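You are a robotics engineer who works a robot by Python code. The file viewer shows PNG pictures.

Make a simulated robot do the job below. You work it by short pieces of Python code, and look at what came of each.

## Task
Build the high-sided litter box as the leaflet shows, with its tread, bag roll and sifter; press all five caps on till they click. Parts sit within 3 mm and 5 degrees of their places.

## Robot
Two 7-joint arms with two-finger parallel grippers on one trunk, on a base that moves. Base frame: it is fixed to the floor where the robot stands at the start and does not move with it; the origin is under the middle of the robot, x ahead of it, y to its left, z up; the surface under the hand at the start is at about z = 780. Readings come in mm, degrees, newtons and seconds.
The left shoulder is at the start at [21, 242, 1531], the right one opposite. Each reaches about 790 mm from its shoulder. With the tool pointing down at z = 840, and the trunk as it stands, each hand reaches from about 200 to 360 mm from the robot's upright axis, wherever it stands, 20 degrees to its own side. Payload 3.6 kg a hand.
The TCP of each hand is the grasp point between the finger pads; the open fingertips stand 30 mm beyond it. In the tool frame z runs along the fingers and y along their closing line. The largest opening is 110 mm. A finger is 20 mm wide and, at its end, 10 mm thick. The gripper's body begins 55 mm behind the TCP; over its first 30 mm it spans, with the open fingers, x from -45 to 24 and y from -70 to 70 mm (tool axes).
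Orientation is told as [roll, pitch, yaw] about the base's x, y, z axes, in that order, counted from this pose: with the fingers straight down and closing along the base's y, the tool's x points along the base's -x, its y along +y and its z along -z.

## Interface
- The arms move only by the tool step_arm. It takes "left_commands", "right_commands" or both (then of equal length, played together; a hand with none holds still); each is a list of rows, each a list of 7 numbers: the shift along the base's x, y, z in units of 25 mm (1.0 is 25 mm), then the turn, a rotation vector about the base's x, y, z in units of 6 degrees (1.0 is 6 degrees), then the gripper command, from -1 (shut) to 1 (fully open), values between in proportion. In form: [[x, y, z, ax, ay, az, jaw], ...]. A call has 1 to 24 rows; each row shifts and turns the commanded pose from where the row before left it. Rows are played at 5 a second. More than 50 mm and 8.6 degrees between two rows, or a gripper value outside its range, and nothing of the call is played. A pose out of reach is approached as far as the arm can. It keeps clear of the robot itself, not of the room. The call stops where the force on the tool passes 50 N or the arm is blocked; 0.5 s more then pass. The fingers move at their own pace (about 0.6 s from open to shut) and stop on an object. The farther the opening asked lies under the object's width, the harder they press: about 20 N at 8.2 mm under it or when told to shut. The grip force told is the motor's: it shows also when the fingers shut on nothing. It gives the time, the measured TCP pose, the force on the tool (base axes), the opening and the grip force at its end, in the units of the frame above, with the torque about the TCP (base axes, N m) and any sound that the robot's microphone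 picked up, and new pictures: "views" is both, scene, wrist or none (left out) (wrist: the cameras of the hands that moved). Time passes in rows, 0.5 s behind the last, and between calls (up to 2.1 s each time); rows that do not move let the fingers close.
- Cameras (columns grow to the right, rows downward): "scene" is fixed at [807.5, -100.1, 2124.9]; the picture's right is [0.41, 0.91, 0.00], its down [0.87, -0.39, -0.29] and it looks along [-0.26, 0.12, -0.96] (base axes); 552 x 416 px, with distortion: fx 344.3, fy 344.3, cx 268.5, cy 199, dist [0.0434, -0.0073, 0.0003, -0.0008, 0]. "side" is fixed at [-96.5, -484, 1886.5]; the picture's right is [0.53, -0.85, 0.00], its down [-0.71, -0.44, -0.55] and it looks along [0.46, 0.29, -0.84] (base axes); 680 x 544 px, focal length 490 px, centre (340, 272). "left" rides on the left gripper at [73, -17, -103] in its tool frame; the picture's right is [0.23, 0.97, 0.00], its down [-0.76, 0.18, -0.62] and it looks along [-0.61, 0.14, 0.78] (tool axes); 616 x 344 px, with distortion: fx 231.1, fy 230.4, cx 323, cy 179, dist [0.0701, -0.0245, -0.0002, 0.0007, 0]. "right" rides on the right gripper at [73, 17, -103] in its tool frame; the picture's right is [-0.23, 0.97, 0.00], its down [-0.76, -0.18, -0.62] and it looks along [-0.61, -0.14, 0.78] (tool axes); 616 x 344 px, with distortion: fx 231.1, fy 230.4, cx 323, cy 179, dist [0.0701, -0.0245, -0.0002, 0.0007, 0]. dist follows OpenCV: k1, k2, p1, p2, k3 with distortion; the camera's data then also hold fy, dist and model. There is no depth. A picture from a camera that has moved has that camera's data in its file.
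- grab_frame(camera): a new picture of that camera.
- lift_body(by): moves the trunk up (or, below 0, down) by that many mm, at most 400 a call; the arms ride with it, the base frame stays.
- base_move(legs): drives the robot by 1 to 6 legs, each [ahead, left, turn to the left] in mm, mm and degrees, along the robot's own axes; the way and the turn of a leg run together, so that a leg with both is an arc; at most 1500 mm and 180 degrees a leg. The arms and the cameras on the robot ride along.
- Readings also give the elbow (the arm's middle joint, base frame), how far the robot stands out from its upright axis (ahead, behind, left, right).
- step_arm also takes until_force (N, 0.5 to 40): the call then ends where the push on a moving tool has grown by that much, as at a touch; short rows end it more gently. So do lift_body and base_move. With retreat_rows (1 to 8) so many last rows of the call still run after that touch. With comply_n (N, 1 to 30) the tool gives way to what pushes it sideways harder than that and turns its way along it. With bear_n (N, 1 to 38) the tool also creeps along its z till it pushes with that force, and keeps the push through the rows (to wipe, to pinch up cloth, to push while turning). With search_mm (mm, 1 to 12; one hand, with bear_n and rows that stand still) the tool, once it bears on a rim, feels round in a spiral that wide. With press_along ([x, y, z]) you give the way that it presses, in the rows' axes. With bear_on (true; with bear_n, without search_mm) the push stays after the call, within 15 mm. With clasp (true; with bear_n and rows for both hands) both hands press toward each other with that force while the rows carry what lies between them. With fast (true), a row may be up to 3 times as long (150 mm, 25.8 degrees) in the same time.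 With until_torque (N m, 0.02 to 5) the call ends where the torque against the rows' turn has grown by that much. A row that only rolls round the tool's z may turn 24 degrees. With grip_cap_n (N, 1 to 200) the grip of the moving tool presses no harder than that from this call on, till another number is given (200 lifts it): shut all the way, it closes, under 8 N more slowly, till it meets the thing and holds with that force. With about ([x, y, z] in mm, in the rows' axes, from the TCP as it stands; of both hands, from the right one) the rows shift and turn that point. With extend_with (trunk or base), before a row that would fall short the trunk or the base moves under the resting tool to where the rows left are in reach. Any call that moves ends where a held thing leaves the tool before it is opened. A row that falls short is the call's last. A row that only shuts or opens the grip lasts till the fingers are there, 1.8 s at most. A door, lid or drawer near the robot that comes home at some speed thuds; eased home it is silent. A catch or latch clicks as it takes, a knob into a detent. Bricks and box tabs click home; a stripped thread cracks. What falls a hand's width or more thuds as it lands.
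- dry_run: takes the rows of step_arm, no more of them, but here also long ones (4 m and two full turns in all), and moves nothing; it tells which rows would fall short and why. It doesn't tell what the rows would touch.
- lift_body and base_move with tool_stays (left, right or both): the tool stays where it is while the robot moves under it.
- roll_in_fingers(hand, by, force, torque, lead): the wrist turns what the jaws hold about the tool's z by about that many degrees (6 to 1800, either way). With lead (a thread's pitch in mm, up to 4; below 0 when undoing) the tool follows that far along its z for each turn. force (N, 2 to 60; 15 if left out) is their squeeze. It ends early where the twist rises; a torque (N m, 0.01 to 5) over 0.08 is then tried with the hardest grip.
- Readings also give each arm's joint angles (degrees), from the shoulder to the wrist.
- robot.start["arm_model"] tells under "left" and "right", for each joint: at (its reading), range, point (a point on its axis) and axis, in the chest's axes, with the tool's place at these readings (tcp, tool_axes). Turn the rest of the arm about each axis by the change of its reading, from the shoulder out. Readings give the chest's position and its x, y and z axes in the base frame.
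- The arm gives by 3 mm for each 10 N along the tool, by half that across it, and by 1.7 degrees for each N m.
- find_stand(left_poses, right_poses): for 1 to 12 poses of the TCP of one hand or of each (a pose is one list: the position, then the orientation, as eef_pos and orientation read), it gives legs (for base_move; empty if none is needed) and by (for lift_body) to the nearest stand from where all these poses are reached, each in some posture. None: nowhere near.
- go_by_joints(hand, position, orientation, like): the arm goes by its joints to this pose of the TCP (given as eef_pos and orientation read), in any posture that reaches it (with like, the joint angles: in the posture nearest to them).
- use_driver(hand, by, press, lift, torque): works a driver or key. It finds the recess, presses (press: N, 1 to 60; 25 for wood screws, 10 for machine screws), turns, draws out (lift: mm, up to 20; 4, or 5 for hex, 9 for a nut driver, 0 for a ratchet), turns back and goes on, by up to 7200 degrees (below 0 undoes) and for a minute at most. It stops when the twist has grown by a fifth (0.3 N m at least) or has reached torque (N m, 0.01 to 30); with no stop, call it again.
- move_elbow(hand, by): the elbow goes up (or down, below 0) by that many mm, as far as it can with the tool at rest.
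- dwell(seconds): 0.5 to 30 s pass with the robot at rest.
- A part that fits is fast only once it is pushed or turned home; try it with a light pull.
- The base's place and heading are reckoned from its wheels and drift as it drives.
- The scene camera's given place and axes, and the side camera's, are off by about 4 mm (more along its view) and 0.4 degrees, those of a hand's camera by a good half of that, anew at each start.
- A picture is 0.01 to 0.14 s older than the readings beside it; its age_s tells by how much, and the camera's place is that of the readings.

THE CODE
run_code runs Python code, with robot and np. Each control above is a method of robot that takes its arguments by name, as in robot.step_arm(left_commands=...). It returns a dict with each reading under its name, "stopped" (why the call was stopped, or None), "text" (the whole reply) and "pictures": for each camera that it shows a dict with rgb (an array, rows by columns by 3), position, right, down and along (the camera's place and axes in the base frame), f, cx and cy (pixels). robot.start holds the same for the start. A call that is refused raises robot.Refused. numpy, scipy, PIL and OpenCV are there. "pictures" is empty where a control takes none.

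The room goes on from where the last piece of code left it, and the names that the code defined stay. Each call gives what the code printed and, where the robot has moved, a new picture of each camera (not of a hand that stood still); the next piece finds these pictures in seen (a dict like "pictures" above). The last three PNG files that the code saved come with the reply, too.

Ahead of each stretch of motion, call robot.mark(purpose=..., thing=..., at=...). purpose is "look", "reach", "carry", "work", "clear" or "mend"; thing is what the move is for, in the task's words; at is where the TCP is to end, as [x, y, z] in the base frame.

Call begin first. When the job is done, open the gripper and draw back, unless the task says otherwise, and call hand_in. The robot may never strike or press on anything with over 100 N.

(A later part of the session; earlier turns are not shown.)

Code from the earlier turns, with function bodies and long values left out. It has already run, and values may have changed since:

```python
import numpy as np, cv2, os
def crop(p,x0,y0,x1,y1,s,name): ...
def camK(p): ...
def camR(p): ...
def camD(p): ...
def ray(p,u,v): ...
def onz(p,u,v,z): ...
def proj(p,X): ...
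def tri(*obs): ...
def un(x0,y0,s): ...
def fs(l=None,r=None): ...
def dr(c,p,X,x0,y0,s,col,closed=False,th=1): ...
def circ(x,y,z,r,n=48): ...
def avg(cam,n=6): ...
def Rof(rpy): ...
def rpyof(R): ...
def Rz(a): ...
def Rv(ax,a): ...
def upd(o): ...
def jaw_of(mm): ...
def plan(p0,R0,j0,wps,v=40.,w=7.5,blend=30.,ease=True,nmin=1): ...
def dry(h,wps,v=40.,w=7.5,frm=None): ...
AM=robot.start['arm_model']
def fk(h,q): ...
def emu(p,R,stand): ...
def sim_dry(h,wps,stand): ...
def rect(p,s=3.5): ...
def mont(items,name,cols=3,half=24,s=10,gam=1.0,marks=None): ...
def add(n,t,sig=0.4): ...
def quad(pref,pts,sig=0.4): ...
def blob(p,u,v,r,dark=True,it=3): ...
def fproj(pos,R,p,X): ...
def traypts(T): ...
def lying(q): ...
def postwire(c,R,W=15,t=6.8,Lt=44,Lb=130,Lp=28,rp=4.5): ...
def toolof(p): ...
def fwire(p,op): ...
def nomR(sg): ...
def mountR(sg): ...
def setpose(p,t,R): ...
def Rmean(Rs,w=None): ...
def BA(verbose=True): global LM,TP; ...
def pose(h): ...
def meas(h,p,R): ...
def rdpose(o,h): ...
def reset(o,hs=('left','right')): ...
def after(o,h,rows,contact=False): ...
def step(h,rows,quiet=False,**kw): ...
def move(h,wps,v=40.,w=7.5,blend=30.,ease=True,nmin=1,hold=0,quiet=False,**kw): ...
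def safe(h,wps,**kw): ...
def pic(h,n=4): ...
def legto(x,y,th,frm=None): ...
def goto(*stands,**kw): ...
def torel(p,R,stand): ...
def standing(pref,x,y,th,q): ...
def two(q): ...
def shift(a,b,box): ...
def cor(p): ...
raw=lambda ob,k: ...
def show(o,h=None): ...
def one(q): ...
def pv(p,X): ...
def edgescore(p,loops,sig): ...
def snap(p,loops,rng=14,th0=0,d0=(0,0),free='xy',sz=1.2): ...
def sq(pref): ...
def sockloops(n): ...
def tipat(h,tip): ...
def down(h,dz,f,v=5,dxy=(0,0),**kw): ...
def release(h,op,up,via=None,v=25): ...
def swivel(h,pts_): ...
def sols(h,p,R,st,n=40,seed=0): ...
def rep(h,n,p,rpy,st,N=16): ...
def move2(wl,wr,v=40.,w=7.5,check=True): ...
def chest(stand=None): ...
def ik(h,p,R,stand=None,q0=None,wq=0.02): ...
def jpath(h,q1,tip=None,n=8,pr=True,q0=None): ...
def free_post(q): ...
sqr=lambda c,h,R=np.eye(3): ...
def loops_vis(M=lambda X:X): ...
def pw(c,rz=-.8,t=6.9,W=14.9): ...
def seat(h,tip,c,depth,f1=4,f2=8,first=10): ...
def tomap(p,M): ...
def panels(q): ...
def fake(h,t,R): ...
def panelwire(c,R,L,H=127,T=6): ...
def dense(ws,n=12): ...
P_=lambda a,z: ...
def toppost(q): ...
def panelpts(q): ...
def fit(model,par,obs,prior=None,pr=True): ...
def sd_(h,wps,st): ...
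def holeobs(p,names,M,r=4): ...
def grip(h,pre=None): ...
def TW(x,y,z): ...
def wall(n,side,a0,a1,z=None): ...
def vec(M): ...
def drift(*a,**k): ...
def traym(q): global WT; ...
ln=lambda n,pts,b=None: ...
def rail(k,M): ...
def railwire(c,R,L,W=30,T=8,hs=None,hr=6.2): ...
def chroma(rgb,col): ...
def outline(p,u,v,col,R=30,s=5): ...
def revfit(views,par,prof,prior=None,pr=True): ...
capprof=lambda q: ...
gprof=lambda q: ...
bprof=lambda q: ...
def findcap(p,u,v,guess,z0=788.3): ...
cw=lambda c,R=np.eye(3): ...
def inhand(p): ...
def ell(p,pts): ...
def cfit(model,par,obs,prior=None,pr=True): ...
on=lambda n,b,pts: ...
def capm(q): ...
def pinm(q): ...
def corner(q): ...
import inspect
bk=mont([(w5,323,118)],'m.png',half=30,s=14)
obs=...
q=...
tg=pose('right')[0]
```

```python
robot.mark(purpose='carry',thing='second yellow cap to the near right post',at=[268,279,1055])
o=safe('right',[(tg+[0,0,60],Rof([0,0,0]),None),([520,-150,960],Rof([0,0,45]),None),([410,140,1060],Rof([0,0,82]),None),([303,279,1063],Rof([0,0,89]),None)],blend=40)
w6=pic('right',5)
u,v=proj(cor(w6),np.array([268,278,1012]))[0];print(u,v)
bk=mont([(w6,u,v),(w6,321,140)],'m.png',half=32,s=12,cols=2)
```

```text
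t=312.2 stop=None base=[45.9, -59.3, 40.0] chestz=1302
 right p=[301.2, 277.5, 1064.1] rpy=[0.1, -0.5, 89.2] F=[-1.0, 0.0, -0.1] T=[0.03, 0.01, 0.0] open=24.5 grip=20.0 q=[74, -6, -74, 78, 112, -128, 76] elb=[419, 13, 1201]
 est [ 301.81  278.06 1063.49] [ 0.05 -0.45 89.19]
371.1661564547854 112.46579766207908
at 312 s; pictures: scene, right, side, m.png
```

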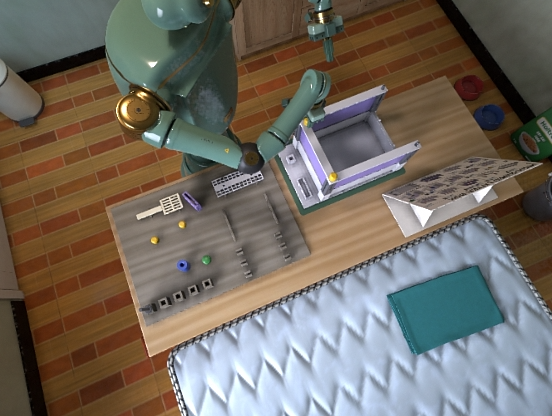

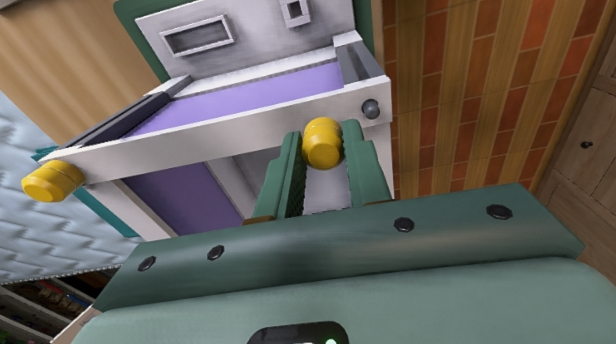

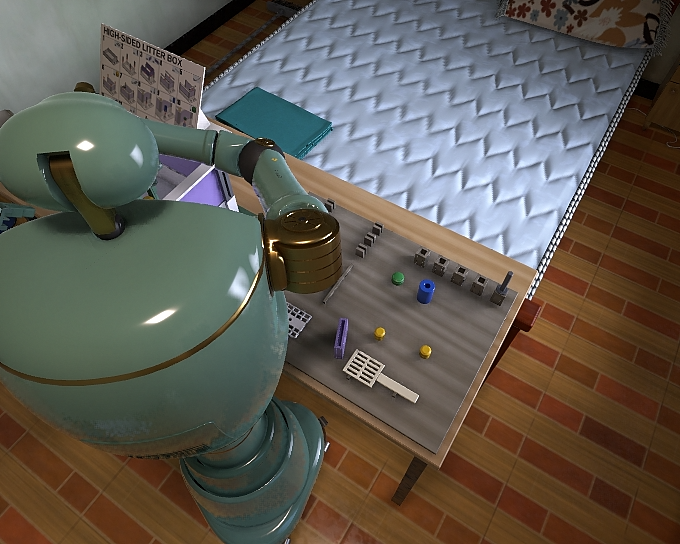

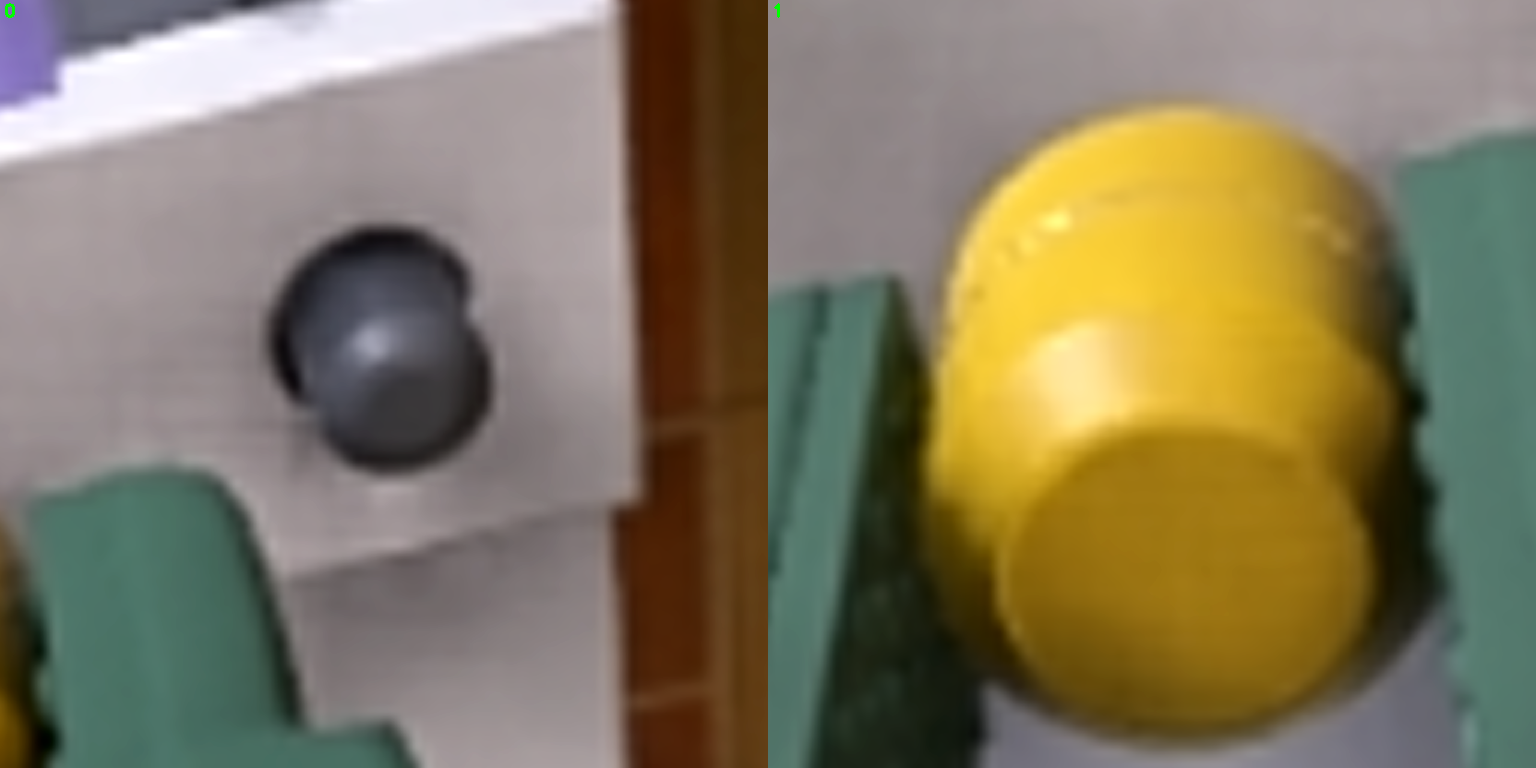

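```python
t,R=pose('right')
obs=on('sh',bk,[(492,380),(470,437),(400,472),(335,447),(316,405),(478,335)])+on('hole',bk,[(296,320),(325,270),(385,254),(440,280)])
qp=cfit(pinm,dict(x=268,y=277,z=1016.2),obs,dict(z=(1016.2,.5)))
obs=on('top',bk,[(1185,427),(1310,472),(1372,580),(1310,695),(1180,730),(1050,680),(998,580),(1060,470)])+on('ring',bk,[(926,520),(990,680),(1180,748),(1380,665),(1180,312),(1030,355),(1340,350)])+on('bot',bk,[(1185,102),(1040,143),(965,240),(1330,160),(1385,225)])
qc_=cfit(capm,dict(x=t[0],y=t[1],z0=t[2]-35.3,H=25.4,r=8.8,R=12.8,ch=4),obs,dict(z0=(t[2]-35.3,.4),H=(25.4,.4),R=(12.8,.2),ch=(4,.5)))
capin=R.T@(np.array([qc_['x'],qc_['y'],qc_['z0']])-t);print(capin)
```

```text
{'x': '267.56±0.16', 'y': '277.33±0.33', 'z': '1015.98±0.56'} res [-0.2, -0.3, -0.7, -0.7, -0.2, 0.0, -0.2, -0.1, -0.8, -1.0]
{'x': '301.90±0.13', 'y': '277.69±0.34', 'z0': '1028.54±0.40', 'H': '25.59±0.37', 'r': '8.68±0.12', 'R': '12.57±0.13', 'ch': '3.87±0.29'} res [-0.0, -0.1, 0.5, 0.4, -0.2, -0.3, 0.2, -0.2, -0.2, 0.2, -0.1, -0.4, -0.2, -0.3, 0.3, 0.4, 0.5, 0.1, -0.3, -0.4]
[ 0.54  0.05 35.32]
at 312 s; pictures: none, as the robot has not moved
```

```python
def over(h,tip,c,R=None,gap=3.,v=20):
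    t,R0=pose(h);R=R0 if R is None else R
    g=np.array(c,float)+[0,0,gap]-R@np.array(tip)
    return move(h,[(g+[0,0,min(5,max(0,t[2]-g[2]))],R,None),(g,R,None)],v=v,blend=8,quiet=True)
def presson(h,tip,c,depth,f=10):
    t,R=pose(h); d=np.array(c)-tipat(h,tip); print('off',d); dz=d[2]; d[2]=0
    o=move(h,[(t+d+[0,0,dz+1.5],R,None),(t+d+[0,0,dz-depth-6],R,None)],v=4,blend=0,ease=False,until_force=f)
    print('tip',tipat(h,tip),'heard',o.get('heard'));return o
pin=np.array([267.6,277.7,1016.2])
over('right',capin,pin,Rof([0,0,89]))
robot.mark(purpose='work',thing='second yellow cap onto the near right post pin',at=[268,278,1042])
o=presson('right',capin,pin,10)
```

```text
off [-0.44 -0.23 -2.66]
t=315.0 stop=stopped in row 5 (right hand): the force on the tool changed by as much as was asked; the commanded pose now l base=[45.9, -59.3, 40.0] chestz=1302
 right p=[267.5, 277.3, 1041.2] rpy=[-0.1, 0.2, 89.1] F=[0.7, -0.2, 2.2] T=[-0.07, -0.05, 0.0] open=24.5 grip=20.1 q=[72, -10, -78, 78, 109, -125, 77] elb=[399, 26, 1191]
 extra {'heard': 'snap'}
 est [ 267.5   277.3  1041.18] [-0.1  0.2 89.1]
tip [ 267.5   276.64 1005.86] heard snap
at 315 s; pictures: scene, right, side
```

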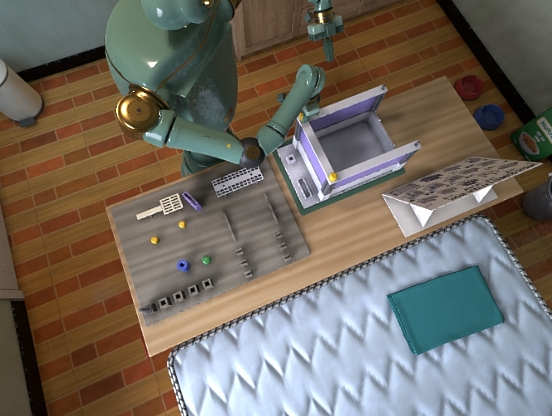

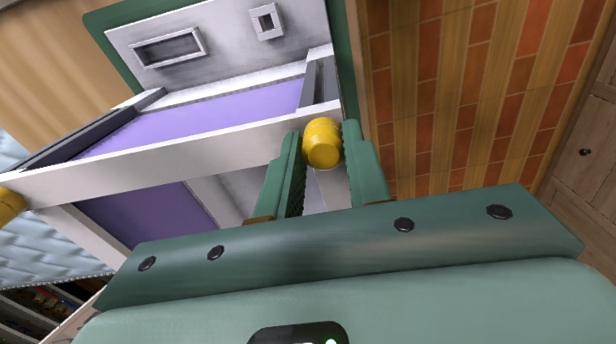

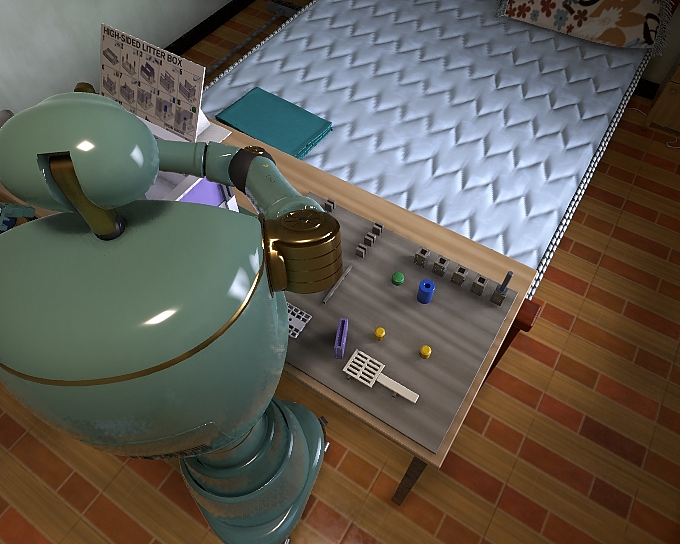

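```python
def pullcheck(h,up=2.5):
    t,R=pose(h)
    o=move(h,[(t+[0,0,up],R,None)],v=1.5,ease=False,until_force=5,hold=2,quiet=True)
    print('pull',o.get(h+'_mean force',o[h+'_contact_force']),o[h+'_eef_pos'],o['stopped'],o.get('heard'))
    o=down(h,up+3,5,v=3,quiet=True);return o
o=pullcheck('right');print(tipat('right',capin))
```

```text
pull [-0.3, -0.43, -1.94] [267.1, 279.1, 1043.2] None None
t=317.0 stop=stopped in row 2 (right hand): the force on the tool changed by as much as was asked; the commanded pose now l base=[45.9, -59.3, 40.0] chestz=1302
 right p=[267.2, 279.7, 1043.0] rpy=[-0.1, 0.4, 89.3] F=[0.3, -0.4, 1.5] T=[-0.1, 0.02, 0.0] open=24.5 grip=20.0 q=[72, -10, -78, 77, 109, -125, 77] elb=[395, 28, 1196]
 est [ 267.2   279.69 1042.98] [-0.1  0.4 89.3]
[ 267.2   278.91 1007.66]
at 317 s; pictures: scene, side
```

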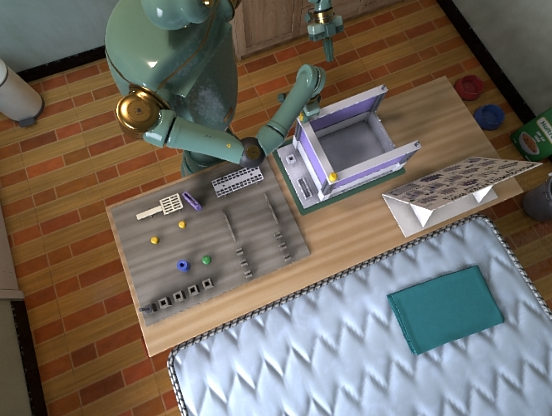

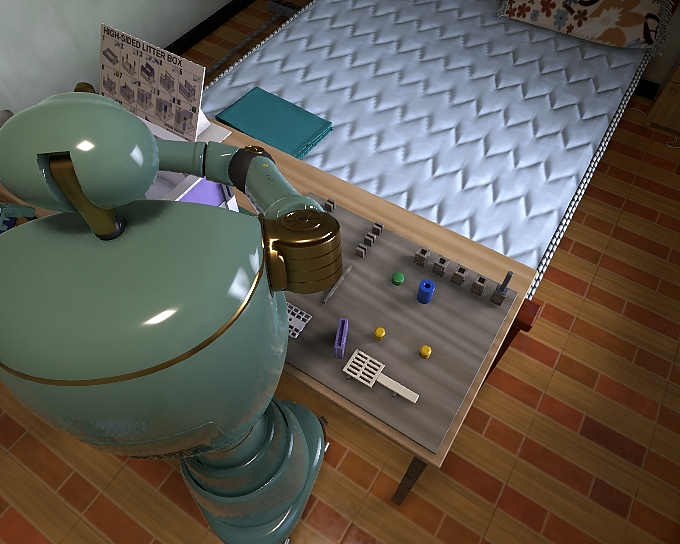

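```python
def reach(h,p,R,st,q0=None,pr=True):
    q,e,pts=ik(h,p,R,st,q0);d=np.linalg.norm(pts[5]-pts[1])
    if pr: print(np.round(p).astype(int).tolist(),'err %.1f'%e,np.round(q).astype(int).tolist(),'sh-wr %.0f'%d,'sh',np.round(pts[1]).astype(int).tolist(),'elb',np.round(pts[3]).astype(int).tolist(),'wr',np.round(pts[5]).astype(int).tolist())
    return q,e,pts
print(AM['left']['range'])
for st in [(50,-100,-30,1301),(50,-100,-30,1230),(50,-80,-35,1230),(50,-90,-40,1230)]:
    print(st)
    for p,yw in [([403,-287,823],-50),([418,-403,823],-50),([523,604,1050],0),([273,608,1050],0)]:
        reach('left',p,Rof([0,0,yw]),st,[-30,40,60,70,-110,-60,0])
print(robot.find_stand(left_poses=[[403,-287,823,0,0,-50],[418,-403,823,0,0,-50],[523,604,1055,0,0,0],[273,608,1055,0,0,0]])['text'])
```

```text
[[-66.0, 170.0], [-23.0, 147.0], [-147.0, 147.0], [2.0, 144.0], [-164.0, 164.0], [-164.0, 164.0], [-172.0, 172.0]]
(50, -100, -30, 1301)
[403, -287, 823] err 0.0 [16, -20, -17, 75, 23, -115, 39] sh-wr 510 sh [205, 86, 1300] elb [226, -58, 1023] wr [403, -287, 1013]
[418, -403, 823] err 4.8 [58, -20, -82, 24, 79, -79, 51] sh-wr 599 sh [205, 86, 1300] elb [339, -146, 1137] wr [416, -396, 1015]
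[523, 604, 1050] err 5.4 [36, 79, 109, 11, -18, -105, -30] sh-wr 603 sh [205, 86, 1300] elb [367, 352, 1269] wr [519, 597, 1240]
[273, 608, 1050] err 0.1 [-51, 36, 104, 68, 101, -139, -4] sh-wr 530 sh [205, 86, 1300] elb [138, 362, 1168] wr [273, 608, 1240]
(50, -100, -30, 1230)
[403, -287, 823] err 0.1 [17, -20, -20, 87, 38, -137, 53] sh-wr 474 sh [205, 86, 1229] elb [230, -63, 954] wr [403, -287, 1013]
[418, -403, 823] err 0.1 [47, -20, -42, 46, 52, -111, 59] sh-wr 575 sh [205, 86, 1229] elb [327, -129, 1037] wr [418, -403, 1013]
[523, 604, 1050] err 3.5 [80, 83, 76, 12, -25, -114, -26] sh-wr 603 sh [205, 86, 1229] elb [370, 352, 1234] wr [520, 600, 1240]
[273, 608, 1050] err 0.1 [-63, 38, 108, 69, 118, -146, 7] sh-wr 527 sh [205, 86, 1229] elb [125, 378, 1146] wr [273, 608, 1240]
(50, -80, -35, 1230)
[403, -287, 823] err 0.1 [18, -20, -17, 88, 37, -137, 54] sh-wr 473 sh [221, 92, 1229] elb [235, -58, 954] wr [403, -287, 1013]
[418, -403, 823] err 0.1 [46, -20, -33, 46, 45, -112, 59] sh-wr 575 sh [221, 92, 1229] elb [325, -130, 1033] wr [418, -403, 1013]
[523, 604, 1050] err 0.0 [61, 80, 96, 30, -23, -121, -32] sh-wr 595 sh [221, 92, 1229] elb [415, 337, 1213] wr [523, 604, 1240]
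[273, 608, 1050] err 0.1 [-63, 31, 112, 72, 120, -150, 9] sh-wr 519 sh [221, 92, 1229] elb [130, 378, 1138] wr [273, 608, 1240]
(50, -90, -40, 1230)
[403, -287, 823] err 0.1 [14, -20, -11, 96, 35, -139, 52] sh-wr 447 sh [235, 66, 1229] elb [223, -70, 947] wr [403, -287, 1013]
[418, -403, 823] err 0.1 [37, -20, -18, 60, 36, -121, 57] sh-wr 548 sh [235, 66, 1229] elb [300, -139, 1001] wr [418, -403, 1013]
[523, 604, 1050] err 5.0 [72, 97, 127, 12, -72, -107, -34] sh-wr 603 sh [235, 66, 1229] elb [384, 342, 1235] wr [520, 598, 1240]
[273, 608, 1050] err 0.1 [-63, 30, 120, 63, 112, -151, 1] sh-wr 543 sh [235, 66, 1229] elb [165, 359, 1141] wr [273, 608, 1240]
legs: None
by: None
at 317 s; pictures: scene, side
```

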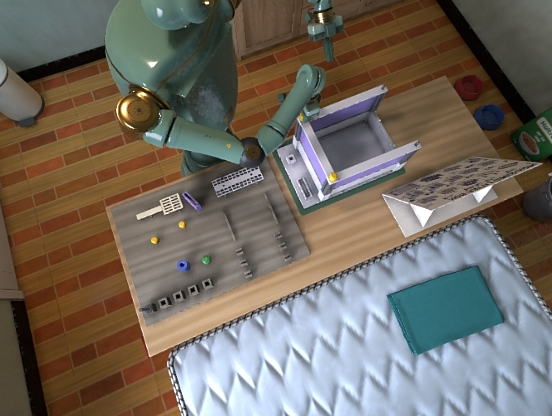

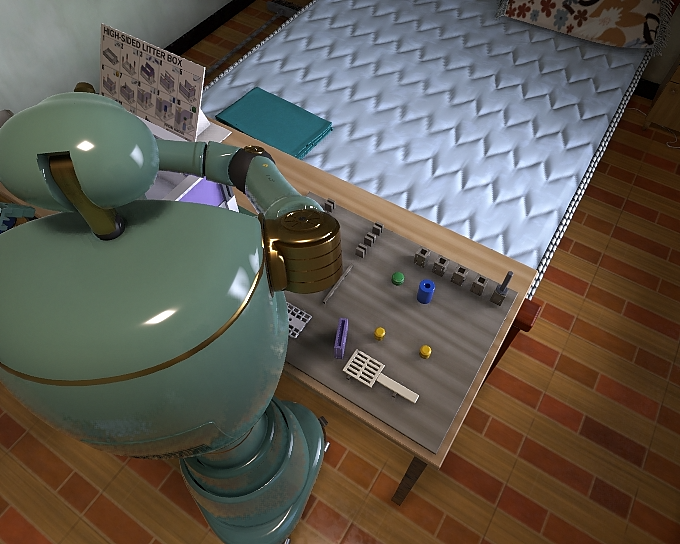

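```python
M_=(50,-140,-35,1301)
sd_('left',[([403,-287,880],[0,0,-50]),([403,-287,823],[0,0,-50])],M_)
sd_('left',[([403,-287,880],[0,0,-20]),([403,-287,823],[0,0,-20])],M_)
sd_('left',[([418,-403,880],[0,0,-50]),([418,-403,823],[0,0,-50])],M_)
sd_('left',[([418,-403,880],[0,0,-20]),([418,-403,823],[0,0,-20])],M_)
sd_('left',[([480,250,1100],[0,0,0]),([273,608,1060],[0,0,0]),([273,608,1040],[0,0,0])],M_)
sd_('left',[([480,250,1100],[0,0,0]),([273,608,1060],[0,0,60]),([273,608,1040],[0,0,60])],M_)
s1=pic('side',8); c1=pic('scene',8)
b1=mont([(s1,375,360)],'m1.png',half=60,s=8,gam=.8)
b2=mont([(c1,170,212)],'m2.png',half=42,s=11,gam=.8)
```

```text
12 left hand would fall short: row 6, 7, 8, 9, 10, 11, 12 (row 6: the arm would meet the other arm; short by 3.0 mm and 0.0 degrees; the last pose is in reach with the trunk moved by 50.0 mm; with extend_with the robot looks for a place from which the rows are in reach)
12 left hand would fall short: row 7, 8, 9, 10, 11, 12 (row 7: the arm would meet the other arm; short by 38.0 mm and 7.0 degrees; the last pose is in reach with the trunk moved by 50.0 mm; with extend_with the robot looks for a place from which the rows are in reach)
14 left hand would fall short: row 6, 7, 8, 9, 10, 11, 12, 13, 14 (row 6: the arm would meet the other arm; short by 9.0 mm and 1.0 degrees; another posture of the arm reaches the last pose; with extend_with the robot looks for a place from which the rows are in reach)
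14 left hand would fall short: row 6, 7, 8, 9, 10, 11, 12, 13 (row 6: the arm would meet the other arm; short by 15.0 mm and 2.0 degrees; another posture of the arm reaches the last pose; with extend_with the robot looks for a place from which the rows are in reach)
24 every row is in reach
24 every row is in reach
at 317 s; pictures: scene, side, m1.png, m2.png
```

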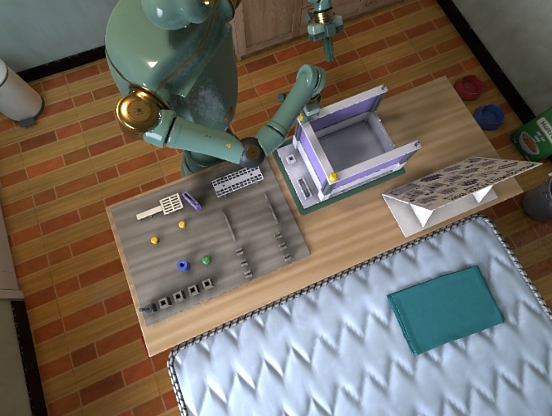

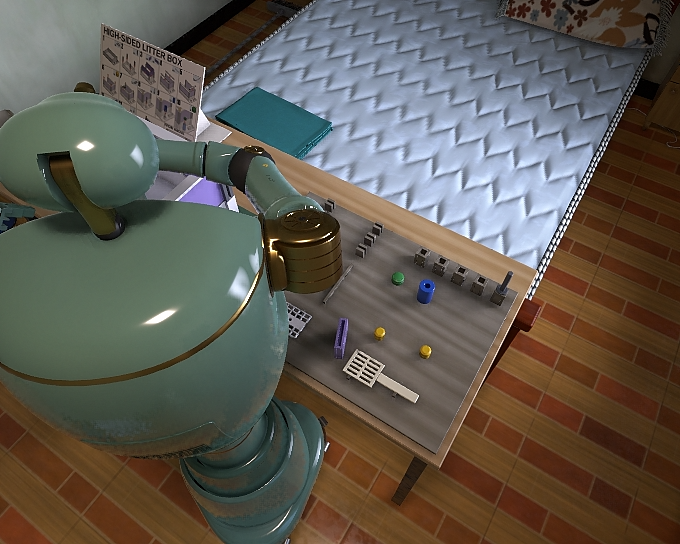

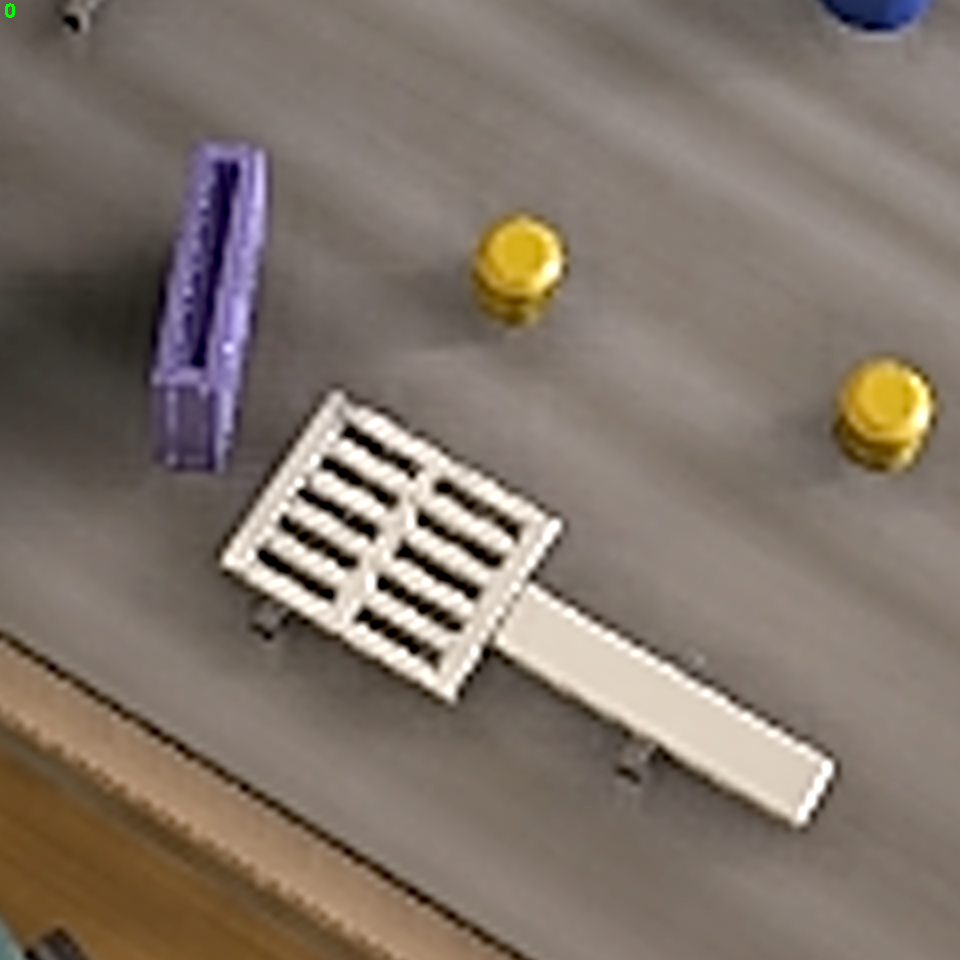

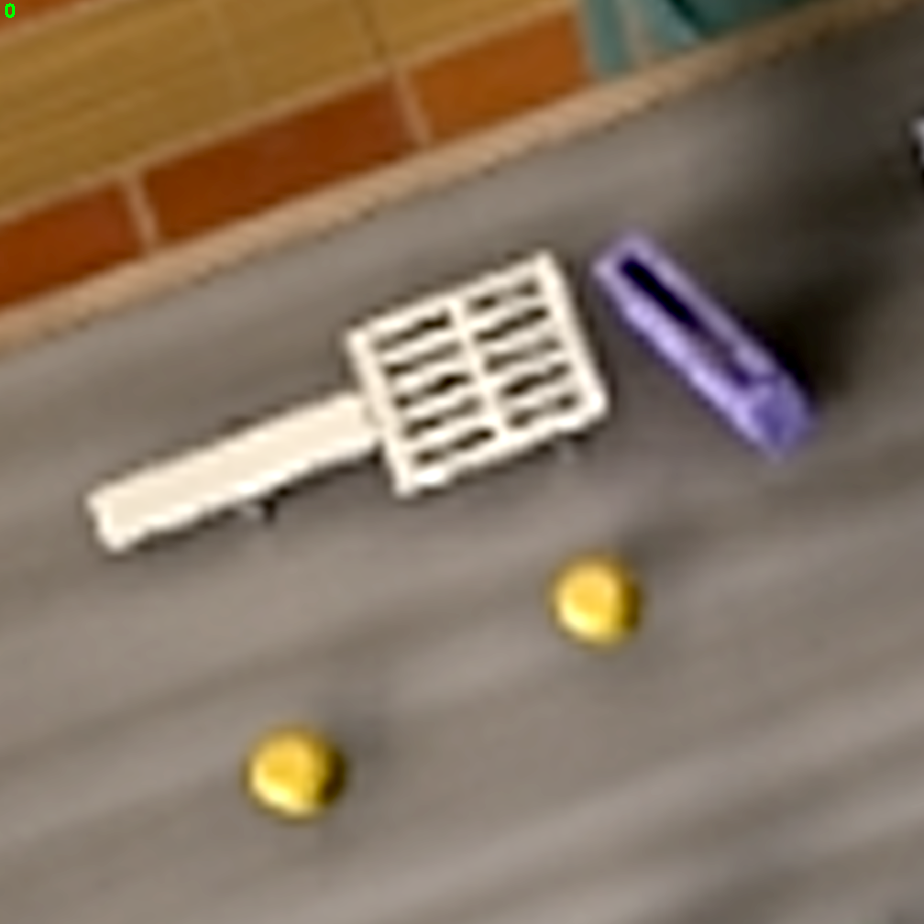

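```python
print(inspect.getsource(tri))
pairs={'bl_tip_far':((335,392),(608,412)),'bl_tip_near':((222,562),(548,253)),'bl_sh_far':((563,522),(402,497)),'bl_sh_near':((450,702),(347,337)),'h_end_far':((837,768),(115,552)),'h_end_near':((800,828),(85,497)),
'hol_farL':((203,143),(785,375)),'hol_farR':((268,147),(748,410)),'hol_nearL':((152,372),(635,232)),'hol_nearR':((220,378),(595,268)),'cap1':((521,252),(594,596)),'cap2':((886,396),(290,770))}
SF={}
for k,(a,b) in pairs.items():
    A=b1(*a);B=b2(*b)
    r=tri([(cor(A[0]),A[1],A[2]),(cor(B[0]),B[1],B[2])]);SF[k]=r;print(k,r)
```

```text
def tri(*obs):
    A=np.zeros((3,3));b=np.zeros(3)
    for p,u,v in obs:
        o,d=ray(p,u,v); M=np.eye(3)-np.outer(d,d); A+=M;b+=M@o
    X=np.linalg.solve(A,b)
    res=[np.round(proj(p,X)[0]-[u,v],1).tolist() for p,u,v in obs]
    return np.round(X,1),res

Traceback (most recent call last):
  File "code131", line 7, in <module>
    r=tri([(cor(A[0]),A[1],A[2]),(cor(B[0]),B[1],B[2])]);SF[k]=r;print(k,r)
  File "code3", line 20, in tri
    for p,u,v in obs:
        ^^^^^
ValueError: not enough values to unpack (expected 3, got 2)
at 317 s; pictures: none, as the robot has not moved
```

```python
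for k,(a,b) in pairs.items():
    A=b1(*a);B=b2(*b)
    r=tri((cor(A[0]),A[1],A[2]),(cor(B[0]),B[1],B[2]));SF[k]=r[0];print(k,r)
```

```text
bl_tip_far (array([ 339.7, -260. ,  799. ]), [[0.1, 0.0], [0.0, -0.0]])
bl_tip_near (array([ 275. , -259.5,  801.3]), [[-0.1, -0.0], [-0.0, 0.0]])
bl_sh_far (array([ 339.5, -338.1,  798.1]), [[0.0, 0.0], [0.0, -0.0]])
bl_sh_near (array([ 274.4, -336.8,  797.7]), [[0.0, 0.0], [0.0, -0.0]])
h_end_far (array([ 316.2, -439.1,  794. ]), [[-0.4, -0.1], [-0.2, 0.1]])
h_end_near (array([ 294. , -439.8,  799.2]), [[0.3, 0.0], [0.2, -0.1]])
hol_farL (array([ 369.1, -194.3,  846. ]), [[-0.3, -0.0], [-0.1, 0.1]])
hol_farR (array([ 376.8, -211.2,  848. ]), [[-0.7, -0.1], [-0.3, 0.3]])
hol_nearL (array([ 298.2, -222.6,  847.4]), [[0.3, 0.0], [0.1, -0.1]])
hol_nearR (array([ 306. , -240.2,  849.1]), [[0.1, 0.0], [0.0, -0.0]])
cap1 (array([ 404.9, -286.5,  808.8]), [[-0.0, -0.0], [-0.0, 0.0]])
cap2 (array([ 420.4, -402.6,  809.2]), [[0.3, 0.0], [0.1, -0.1]])
at 317 s; pictures: none, as the robot has not moved
```

```python
robot.mark(purpose='clear',thing='second yellow cap on the near right post',at=[585,-110,1060])
release('right',50,0)
t,R=pose('right')
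o=safe('right',[(t+[0,0,32],R,None),([430,150,1075],Rof([0,0,75]),None),([585,-110,1060],Rof([0,0,40]),None)],blend=25)
for yw in (-50,-20):
    sd_('left',[([403,-287,880],[0,0,yw]),([403,-287,823],[0,0,yw])],M_)
    sd_('left',[([418,-403,880],[0,0,yw]),([418,-403,823],[0,0,yw])],M_)
```

```text
t=321.5 stop=None base=[45.9, -59.3, 40.0] chestz=1301
 right p=[586.8, -111.2, 1060.2] rpy=[0.0, -0.1, 39.7] F=[-0.4, 0.6, -0.3] T=[0.05, -0.02, 0.05] open=49.7 grip=0.0 q=[60, 76, -62, 116, 116, -109, 73] elb=[498, -388, 1255]
 est [ 586.17 -110.78 1060.13] [-0.   -0.08 39.77]
12 every row is in reach
14 every row is in reach
12 every row is in reach
14 every row is in reach
at 321 s; pictures: scene, right, side
```

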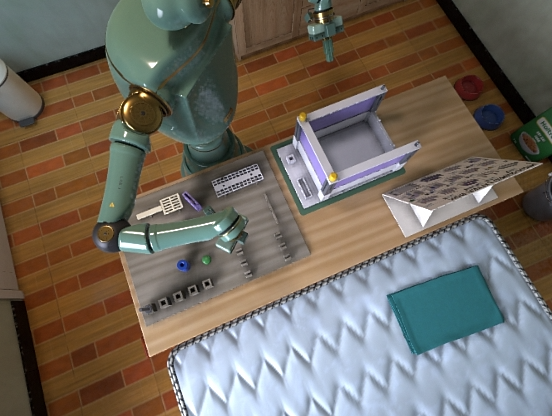

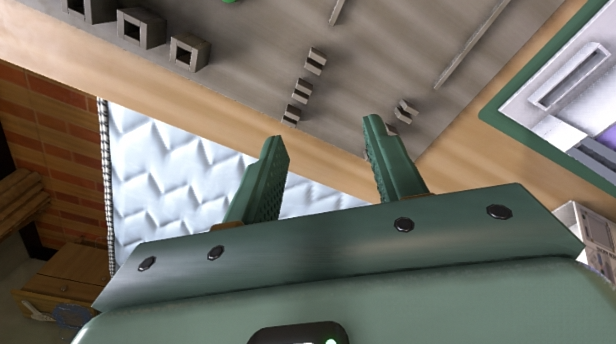

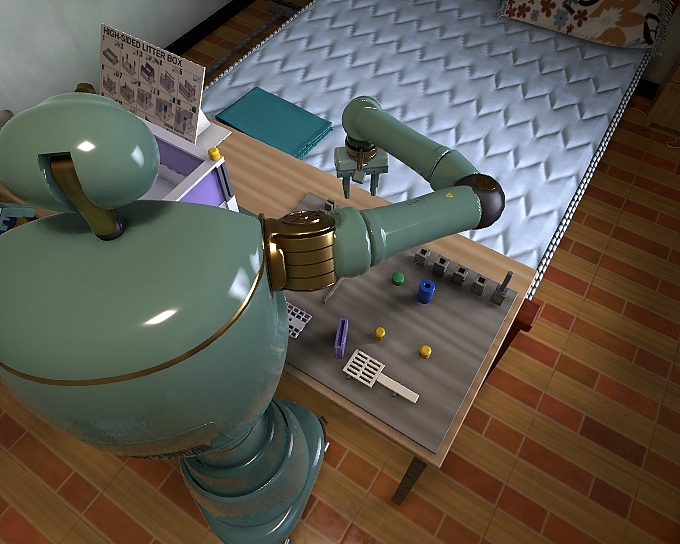

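```python
robot.mark(purpose='reach',thing='third yellow cap',at=[403,-287,823])
o=goto((50,-140,-35))
w7=pic('left',4)
```

```text
t=325.1 stop=None base=[48.9, -140.2, -34.1] chestz=1300
 left p=[553.9, -69.4, 1099.3] rpy=[-0.5, -40.3, -74.1] F=[0.7, 0.4, -0.6] T=[0.0, 0.0, 0.01] open=0.1 grip=15.8 q=[-18, 65, 24, 131, 103, -78, 10] elb=[364, 282, 1177]
 right p=[149.6, -673.1, 1060.3] rpy=[0.0, -0.1, -34.5] F=[0.3, -0.3, 0.0] T=[0.0, 0.01, -0.02] open=49.7 grip=0.1 q=[60, 76, -62, 115, 116, -109, 73] elb=[-138, -661, 1256]
at 325 s; pictures: scene, right, left, side
```

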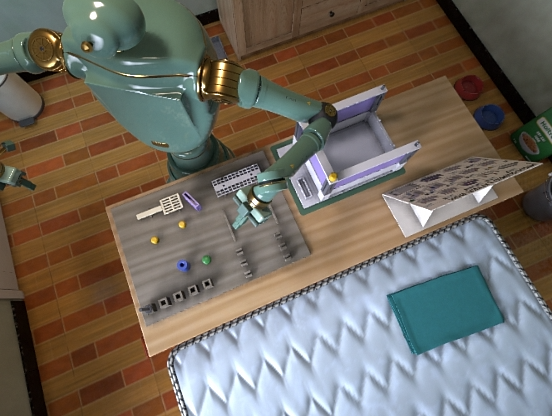

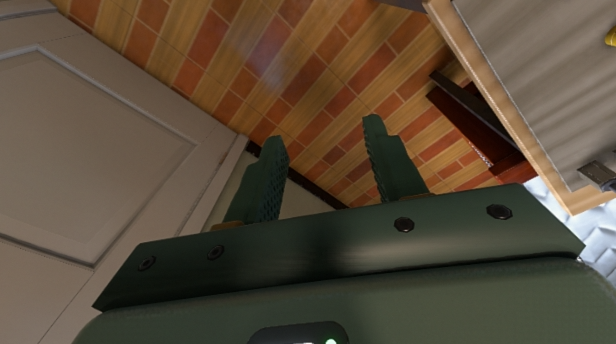

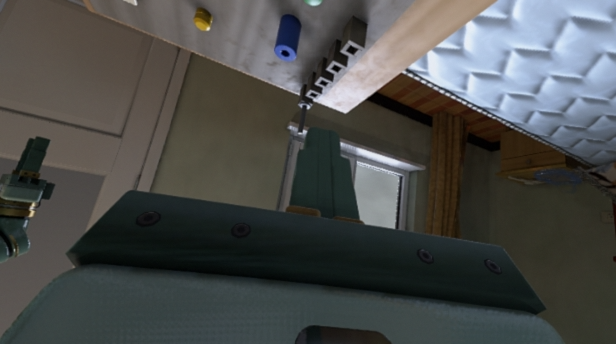

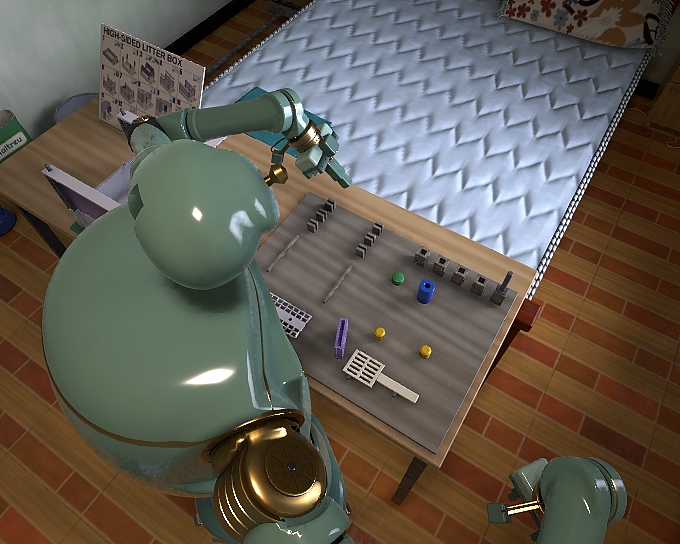

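```python
BOXP=np.concatenate([np.linspace(a,b,14) for a,b in [([271,275,1004],[521,271,1004]),([271,275,996],[276,605,996]),([521,271,996],[526,601,996])]]+[[[271,275,1032],[521,271,1032],[276,605,1032],[526,601,1032]]])
def segd(P,a,b):
    d=b-a;s=np.clip((P-a)@d/(d@d),0,1);return np.linalg.norm(P-a-s[:,None]*d,axis=1).min()
def sim(h,wps,stand=None,frm=None,q0=None,every=2):
    p0,R0=frm or pose(h);rows,tr=plan(p0,R0,0,wps,40,7.5);q=q0
    for i,(p,R) in enumerate(tr):
        q,e,pts=ik(h,p,R,stand,q)
        if i%every==0 or i==len(tr)-1: print(np.round(p).astype(int).tolist(),'e%.0f'%e,np.round(q).astype(int).tolist(),'elb',np.round(pts[3]).astype(int).tolist(),'clear up %.0f fore %.0f'%(segd(BOXP,pts[1],pts[3]),segd(BOXP,pts[3],pts[5])))
    return q
q=sim('left',[([470,-250,1000],Rof([0,-15,-55]),0),([403,-287,872],Rof([0,0,-45]),0)])
sim('left',[([403,-287,900],Rof([0,0,-45]),0),([500,-100,1020],Rof([0,0,-25]),0),([520,200,1100],Rof([0,0,20]),0),([400,500,1100],Rof([0,0,60]),0),([308,608,1065],Rof([0,0,89]),0)],frm=(np.array([403,-287,823.]),Rof([0,0,-45])),q0=q)
```

```text
[546, -88, 1090] e0 [-12, 68, 15, 132, 98, -77, 17] elb [384, 277, 1186] clear up 182 fore 182
[517, -151, 1055] e0 [18, 56, -19, 134, 88, -100, 48] elb [424, 203, 1129] clear up 143 fore 143
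[487, -213, 1020] e0 [33, 41, -39, 127, 86, -120, 72] elb [444, 113, 1093] clear up 182 fore 182
[455, -258, 972] e0 [37, 29, -50, 117, 85, -128, 86] elb [436, 49, 1072] clear up 233 fore 233
[420, -277, 905] e0 [34, 21, -55, 105, 79, -126, 89] elb [408, 18, 1048] clear up 258 fore 258
[403, -287, 872] e0 [32, 17, -56, 98, 76, -123, 89] elb [393, 1, 1039] clear up 274 fore 274
[403, -287, 844] e0 [31, 17, -57, 93, 71, -116, 84] elb [386, 2, 1035] clear up 273 fore 273
[412, -270, 911] e0 [36, 22, -57, 105, 87, -130, 99] elb [417, 16, 1056] clear up 262 fore 262
[443, -210, 949] e0 [37, 35, -54, 116, 97, -132, 107] elb [446, 74, 1085] clear up 214 fore 214
[474, -150, 988] e0 [38, 48, -48, 124, 106, -131, 109] elb [461, 134, 1124] clear up 176 fore 176
[500, -87, 1023] e0 [35, 62, -40, 128, 112, -125, 108] elb [457, 196, 1171] clear up 171 fore 171
[506, -13, 1043] e0 [25, 83, -33, 132, 110, -104, 101] elb [430, 265, 1258] clear up 244 fore 241
[511, 62, 1063] e0 [30, 106, -46, 133, 111, -78, 89] elb [383, 294, 1370] clear up 323 fore 295
[516, 137, 1083] e0 [37, 120, -59, 129, 117, -69, 78] elb [330, 303, 1420] clear up 342 fore 276
[514, 211, 1099] e0 [42, 128, -68, 122, 124, -67, 69] elb [287, 307, 1440] clear up 349 fore 264
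[487, 283, 1100] e0 [48, 135, -80, 117, 127, -64, 61] elb [245, 310, 1447] clear up 352 fore 261
[458, 355, 1100] e0 [52, 139, -89, 108, 132, -65, 55] elb [215, 313, 1442] clear up 351 fore 279
[429, 427, 1100] e0 [57, 140, -97, 96, 137, -69, 50] elb [199, 319, 1429] clear up 348 fore 309
[399, 498, 1098] e0 [62, 138, -103, 80, 143, -74, 46] elb [196, 328, 1407] clear up 339 fore 304
[354, 554, 1083] e0 [68, 136, -112, 65, 148, -77, 47] elb [195, 337, 1379] clear up 326 fore 258
[315, 600, 1068] e0 [78, 133, -119, 46, 152, -83, 49] elb [204, 345, 1339] clear up 302 fore 229
[308, 608, 1065] e0 [80, 131, -121, 42, 153, -85, 49] elb [209, 346, 1329] clear up 295 fore 225
at 325 s; pictures: none, as the robot has not moved
```

```python
o=safe('left',[([470,-230,1050],Rof([0,-18,-57]),jaw_of(30)),([404,-286,872],Rof([0,0,-45]),jaw_of(55))],blend=50)
w8=pic('left',5)
u,v=proj(cor(w8),np.array([405,-286.5,800]))[0];print(u,v)
bk=mont([(w8,u,v)],'m.png',half=32,s=13)
```

```text
t=328.1 stop=None base=[49.0, -140.1, -34.1] chestz=1300
 left p=[402.6, -284.6, 872.3] rpy=[0.4, 0.1, -45.1] F=[-0.4, -0.3, 0.8] T=[-0.01, 0.0, 0.0] open=55.3 grip=0.0 q=[37, 20, -63, 98, 78, -119, 91] elb=[416, 4, 1054]
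 est [ 403.09 -285.09  872.19] [  0.4   0.1 -45.1]
319.5462504106407 117.45240687544864
at 328 s; pictures: scene, left, side, m.png
```

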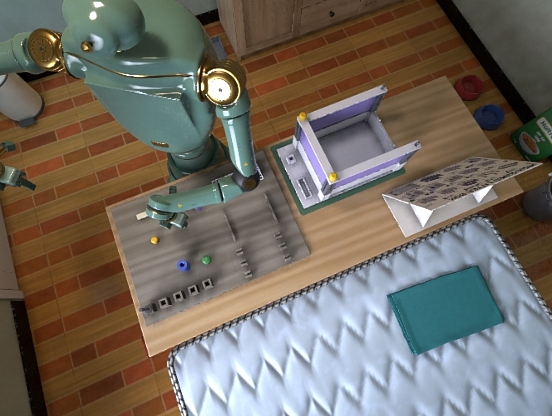

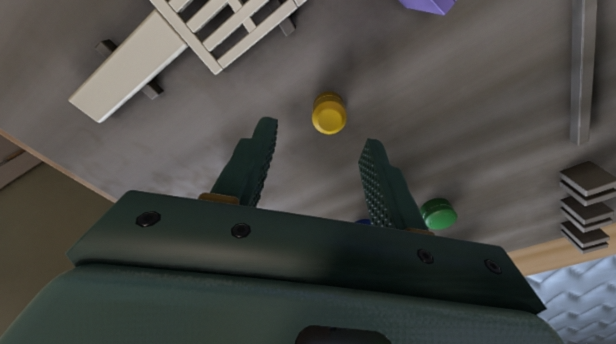

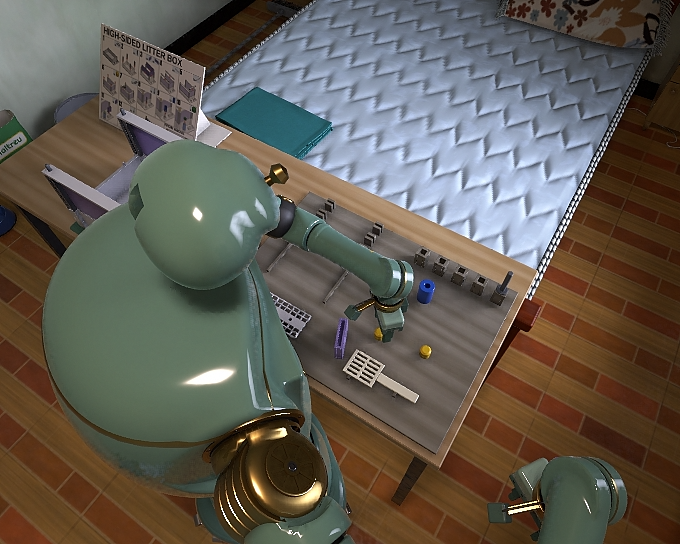

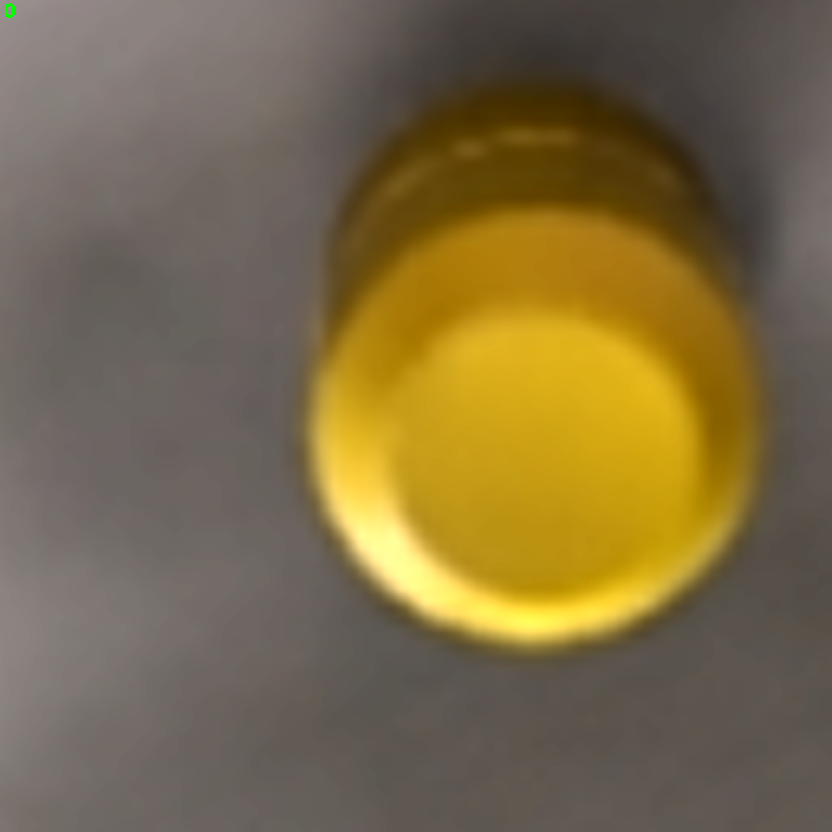

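```python
obs=on('top',bk,[(540,308),(660,350),(703,450),(660,555),(540,602),(430,560),(388,455),(430,350)])+on('ring',bk,[(310,430),(365,575),(535,650),(705,580),(763,420),(545,205),(400,258),(690,262)])+on('bot',bk,[(540,80),(400,135),(680,140)])
q=cfit(capm,dict(x=405,y=-286,z0=787.5,H=25.4,r=8.5,R=12.7,ch=4),obs,dict(z0=(787.5,.4),H=(25.4,.4),R=(12.75,.2),ch=(4.,.5)))
cap1=q
```

```text
{'x': '405.89±0.26', 'y': '-278.54±0.17', 'z0': '787.52±0.40', 'H': '25.23±0.41', 'r': '8.97±0.13', 'R': '13.09±0.15', 'ch': '3.38±0.55'} res [0.0, 0.3, 0.2, 0.0, -0.4, -0.3, -0.2, 0.3, 0.3, 0.4, 0.5, 0.4, -0.4, 0.4, 0.1, -0.1, -0.1, -0.6, -0.1]
at 328 s; pictures: none, as the robot has not moved
```

```python
Rg=Rof([0,0,-45])
o=move('left',[([405.9,-278.5,845],Rg,jaw_of(46)),([405.9,-278.5,823],Rg,jaw_of(40))],v=20,until_force=8,quiet=True)
o=grip('left',32)
tg=pose('left')[0]
wpsNL=lambda yw:[(tg+[5,0,90],Rg,None),([490,-150,1060],Rof([0,0,-30]),None),([540,200,1110],Rof([0,0,yw*.3]),None),([400,480,1100],Rof([0,0,yw*.8]),None),(np.array([275,612,1065])+Rz(yw)@[0,-36,0],Rof([0,0,yw]),None)]
for yw in (0,30,60):
    dry('left',wpsNL(yw)+[([275,612,1055],None,None),([275,612,1040],None,None)])
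```

```text
t=331.8 stop=None base=[49.0, -140.1, -34.1] chestz=1300
 left p=[404.8, -279.2, 822.9] rpy=[-0.2, 0.3, -45.1] F=[-0.14, -0.03, 0.1] T=[-0.03, 0.02, -0.01] open=25.2 grip=20.3 q=[34, 19, -64, 91, 70, -108, 82] elb=[400, 11, 1042]
 est [ 405.48 -278.89  823.  ] [ -0.2   0.3 -45.1]
22 every row is in reach
24 every row is in reach
24 every row is in reach
at 332 s; pictures: scene, left, side
```

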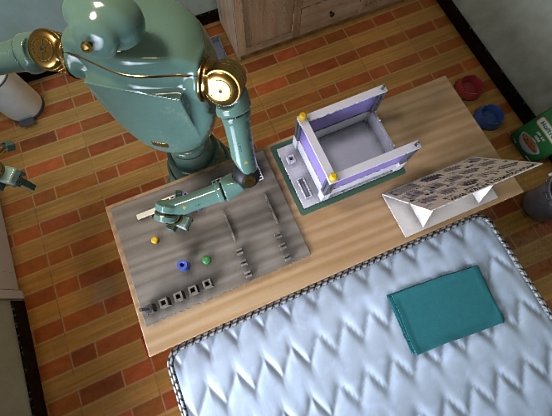

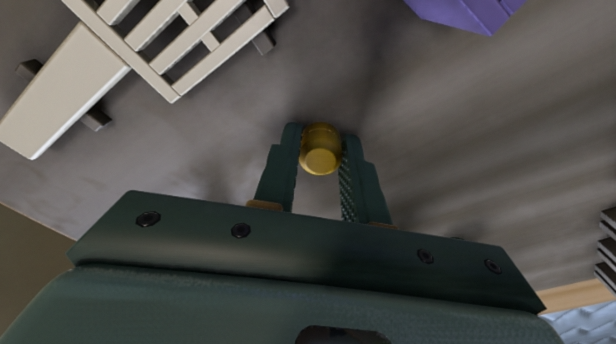

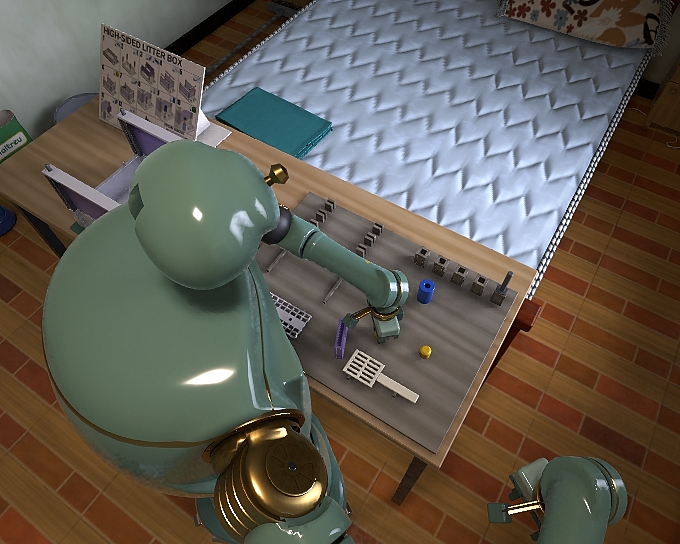

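```python
sim('left',wpsNL(30),every=3)
robot.mark(purpose='carry',thing='third yellow cap to the near left post',at=[275,612,1055])
o=safe('left',wpsNL(30),blend=50)
w9=pic('left',5)
```

```text
[407, -279, 845] e0 [35, 20, -63, 94, 74, -112, 85] elb [407, 10, 1049] clear up 267 fore 267
[429, -249, 947] e0 [45, 30, -63, 111, 96, -127, 104] elb [460, 36, 1097] clear up 251 fore 251
[474, -177, 1030] e0 [54, 48, -59, 123, 115, -129, 113] elb [495, 107, 1165] clear up 213 fore 213
[500, -77, 1070] e0 [51, 70, -51, 131, 121, -121, 110] elb [471, 209, 1226] clear up 210 fore 210
[517, 38, 1087] e0 [48, 99, -53, 132, 118, -95, 90] elb [393, 295, 1329] clear up 302 fore 298
[533, 154, 1103] e0 [54, 117, -66, 124, 122, -84, 71] elb [315, 321, 1385] clear up 325 fore 287
[508, 264, 1108] e0 [61, 130, -79, 116, 125, -80, 55] elb [246, 330, 1401] clear up 333 fore 266
[455, 369, 1104] e0 [68, 139, -90, 106, 128, -81, 39] elb [186, 331, 1393] clear up 334 fore 287
[402, 473, 1099] e0 [75, 142, -97, 87, 131, -86, 24] elb [161, 334, 1369] clear up 326 fore 313
[321, 555, 1074] e0 [84, 144, -104, 68, 132, -89, 9] elb [144, 336, 1332] clear up 309 fore 242
[293, 581, 1065] e0 [88, 143, -106, 58, 132, -91, 4] elb [147, 338, 1316] clear up 298 fore 225
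t=339.9 stop=None base=[49.0, -140.1, -34.1] chestz=1300
 left p=[293.6, 581.6, 1065.0] rpy=[-0.3, -0.4, 30.0] F=[0.0, 0.3, -0.2] T=[0.02, -0.02, 0.04] open=25.2 grip=19.8 q=[83, 142, -111, 58, 138, -85, 0] elb=[154, 337, 1332]
 est [ 293.45  580.63 1065.04] [-0.28 -0.42 30.02]
at 340 s; pictures: scene, left, side
```

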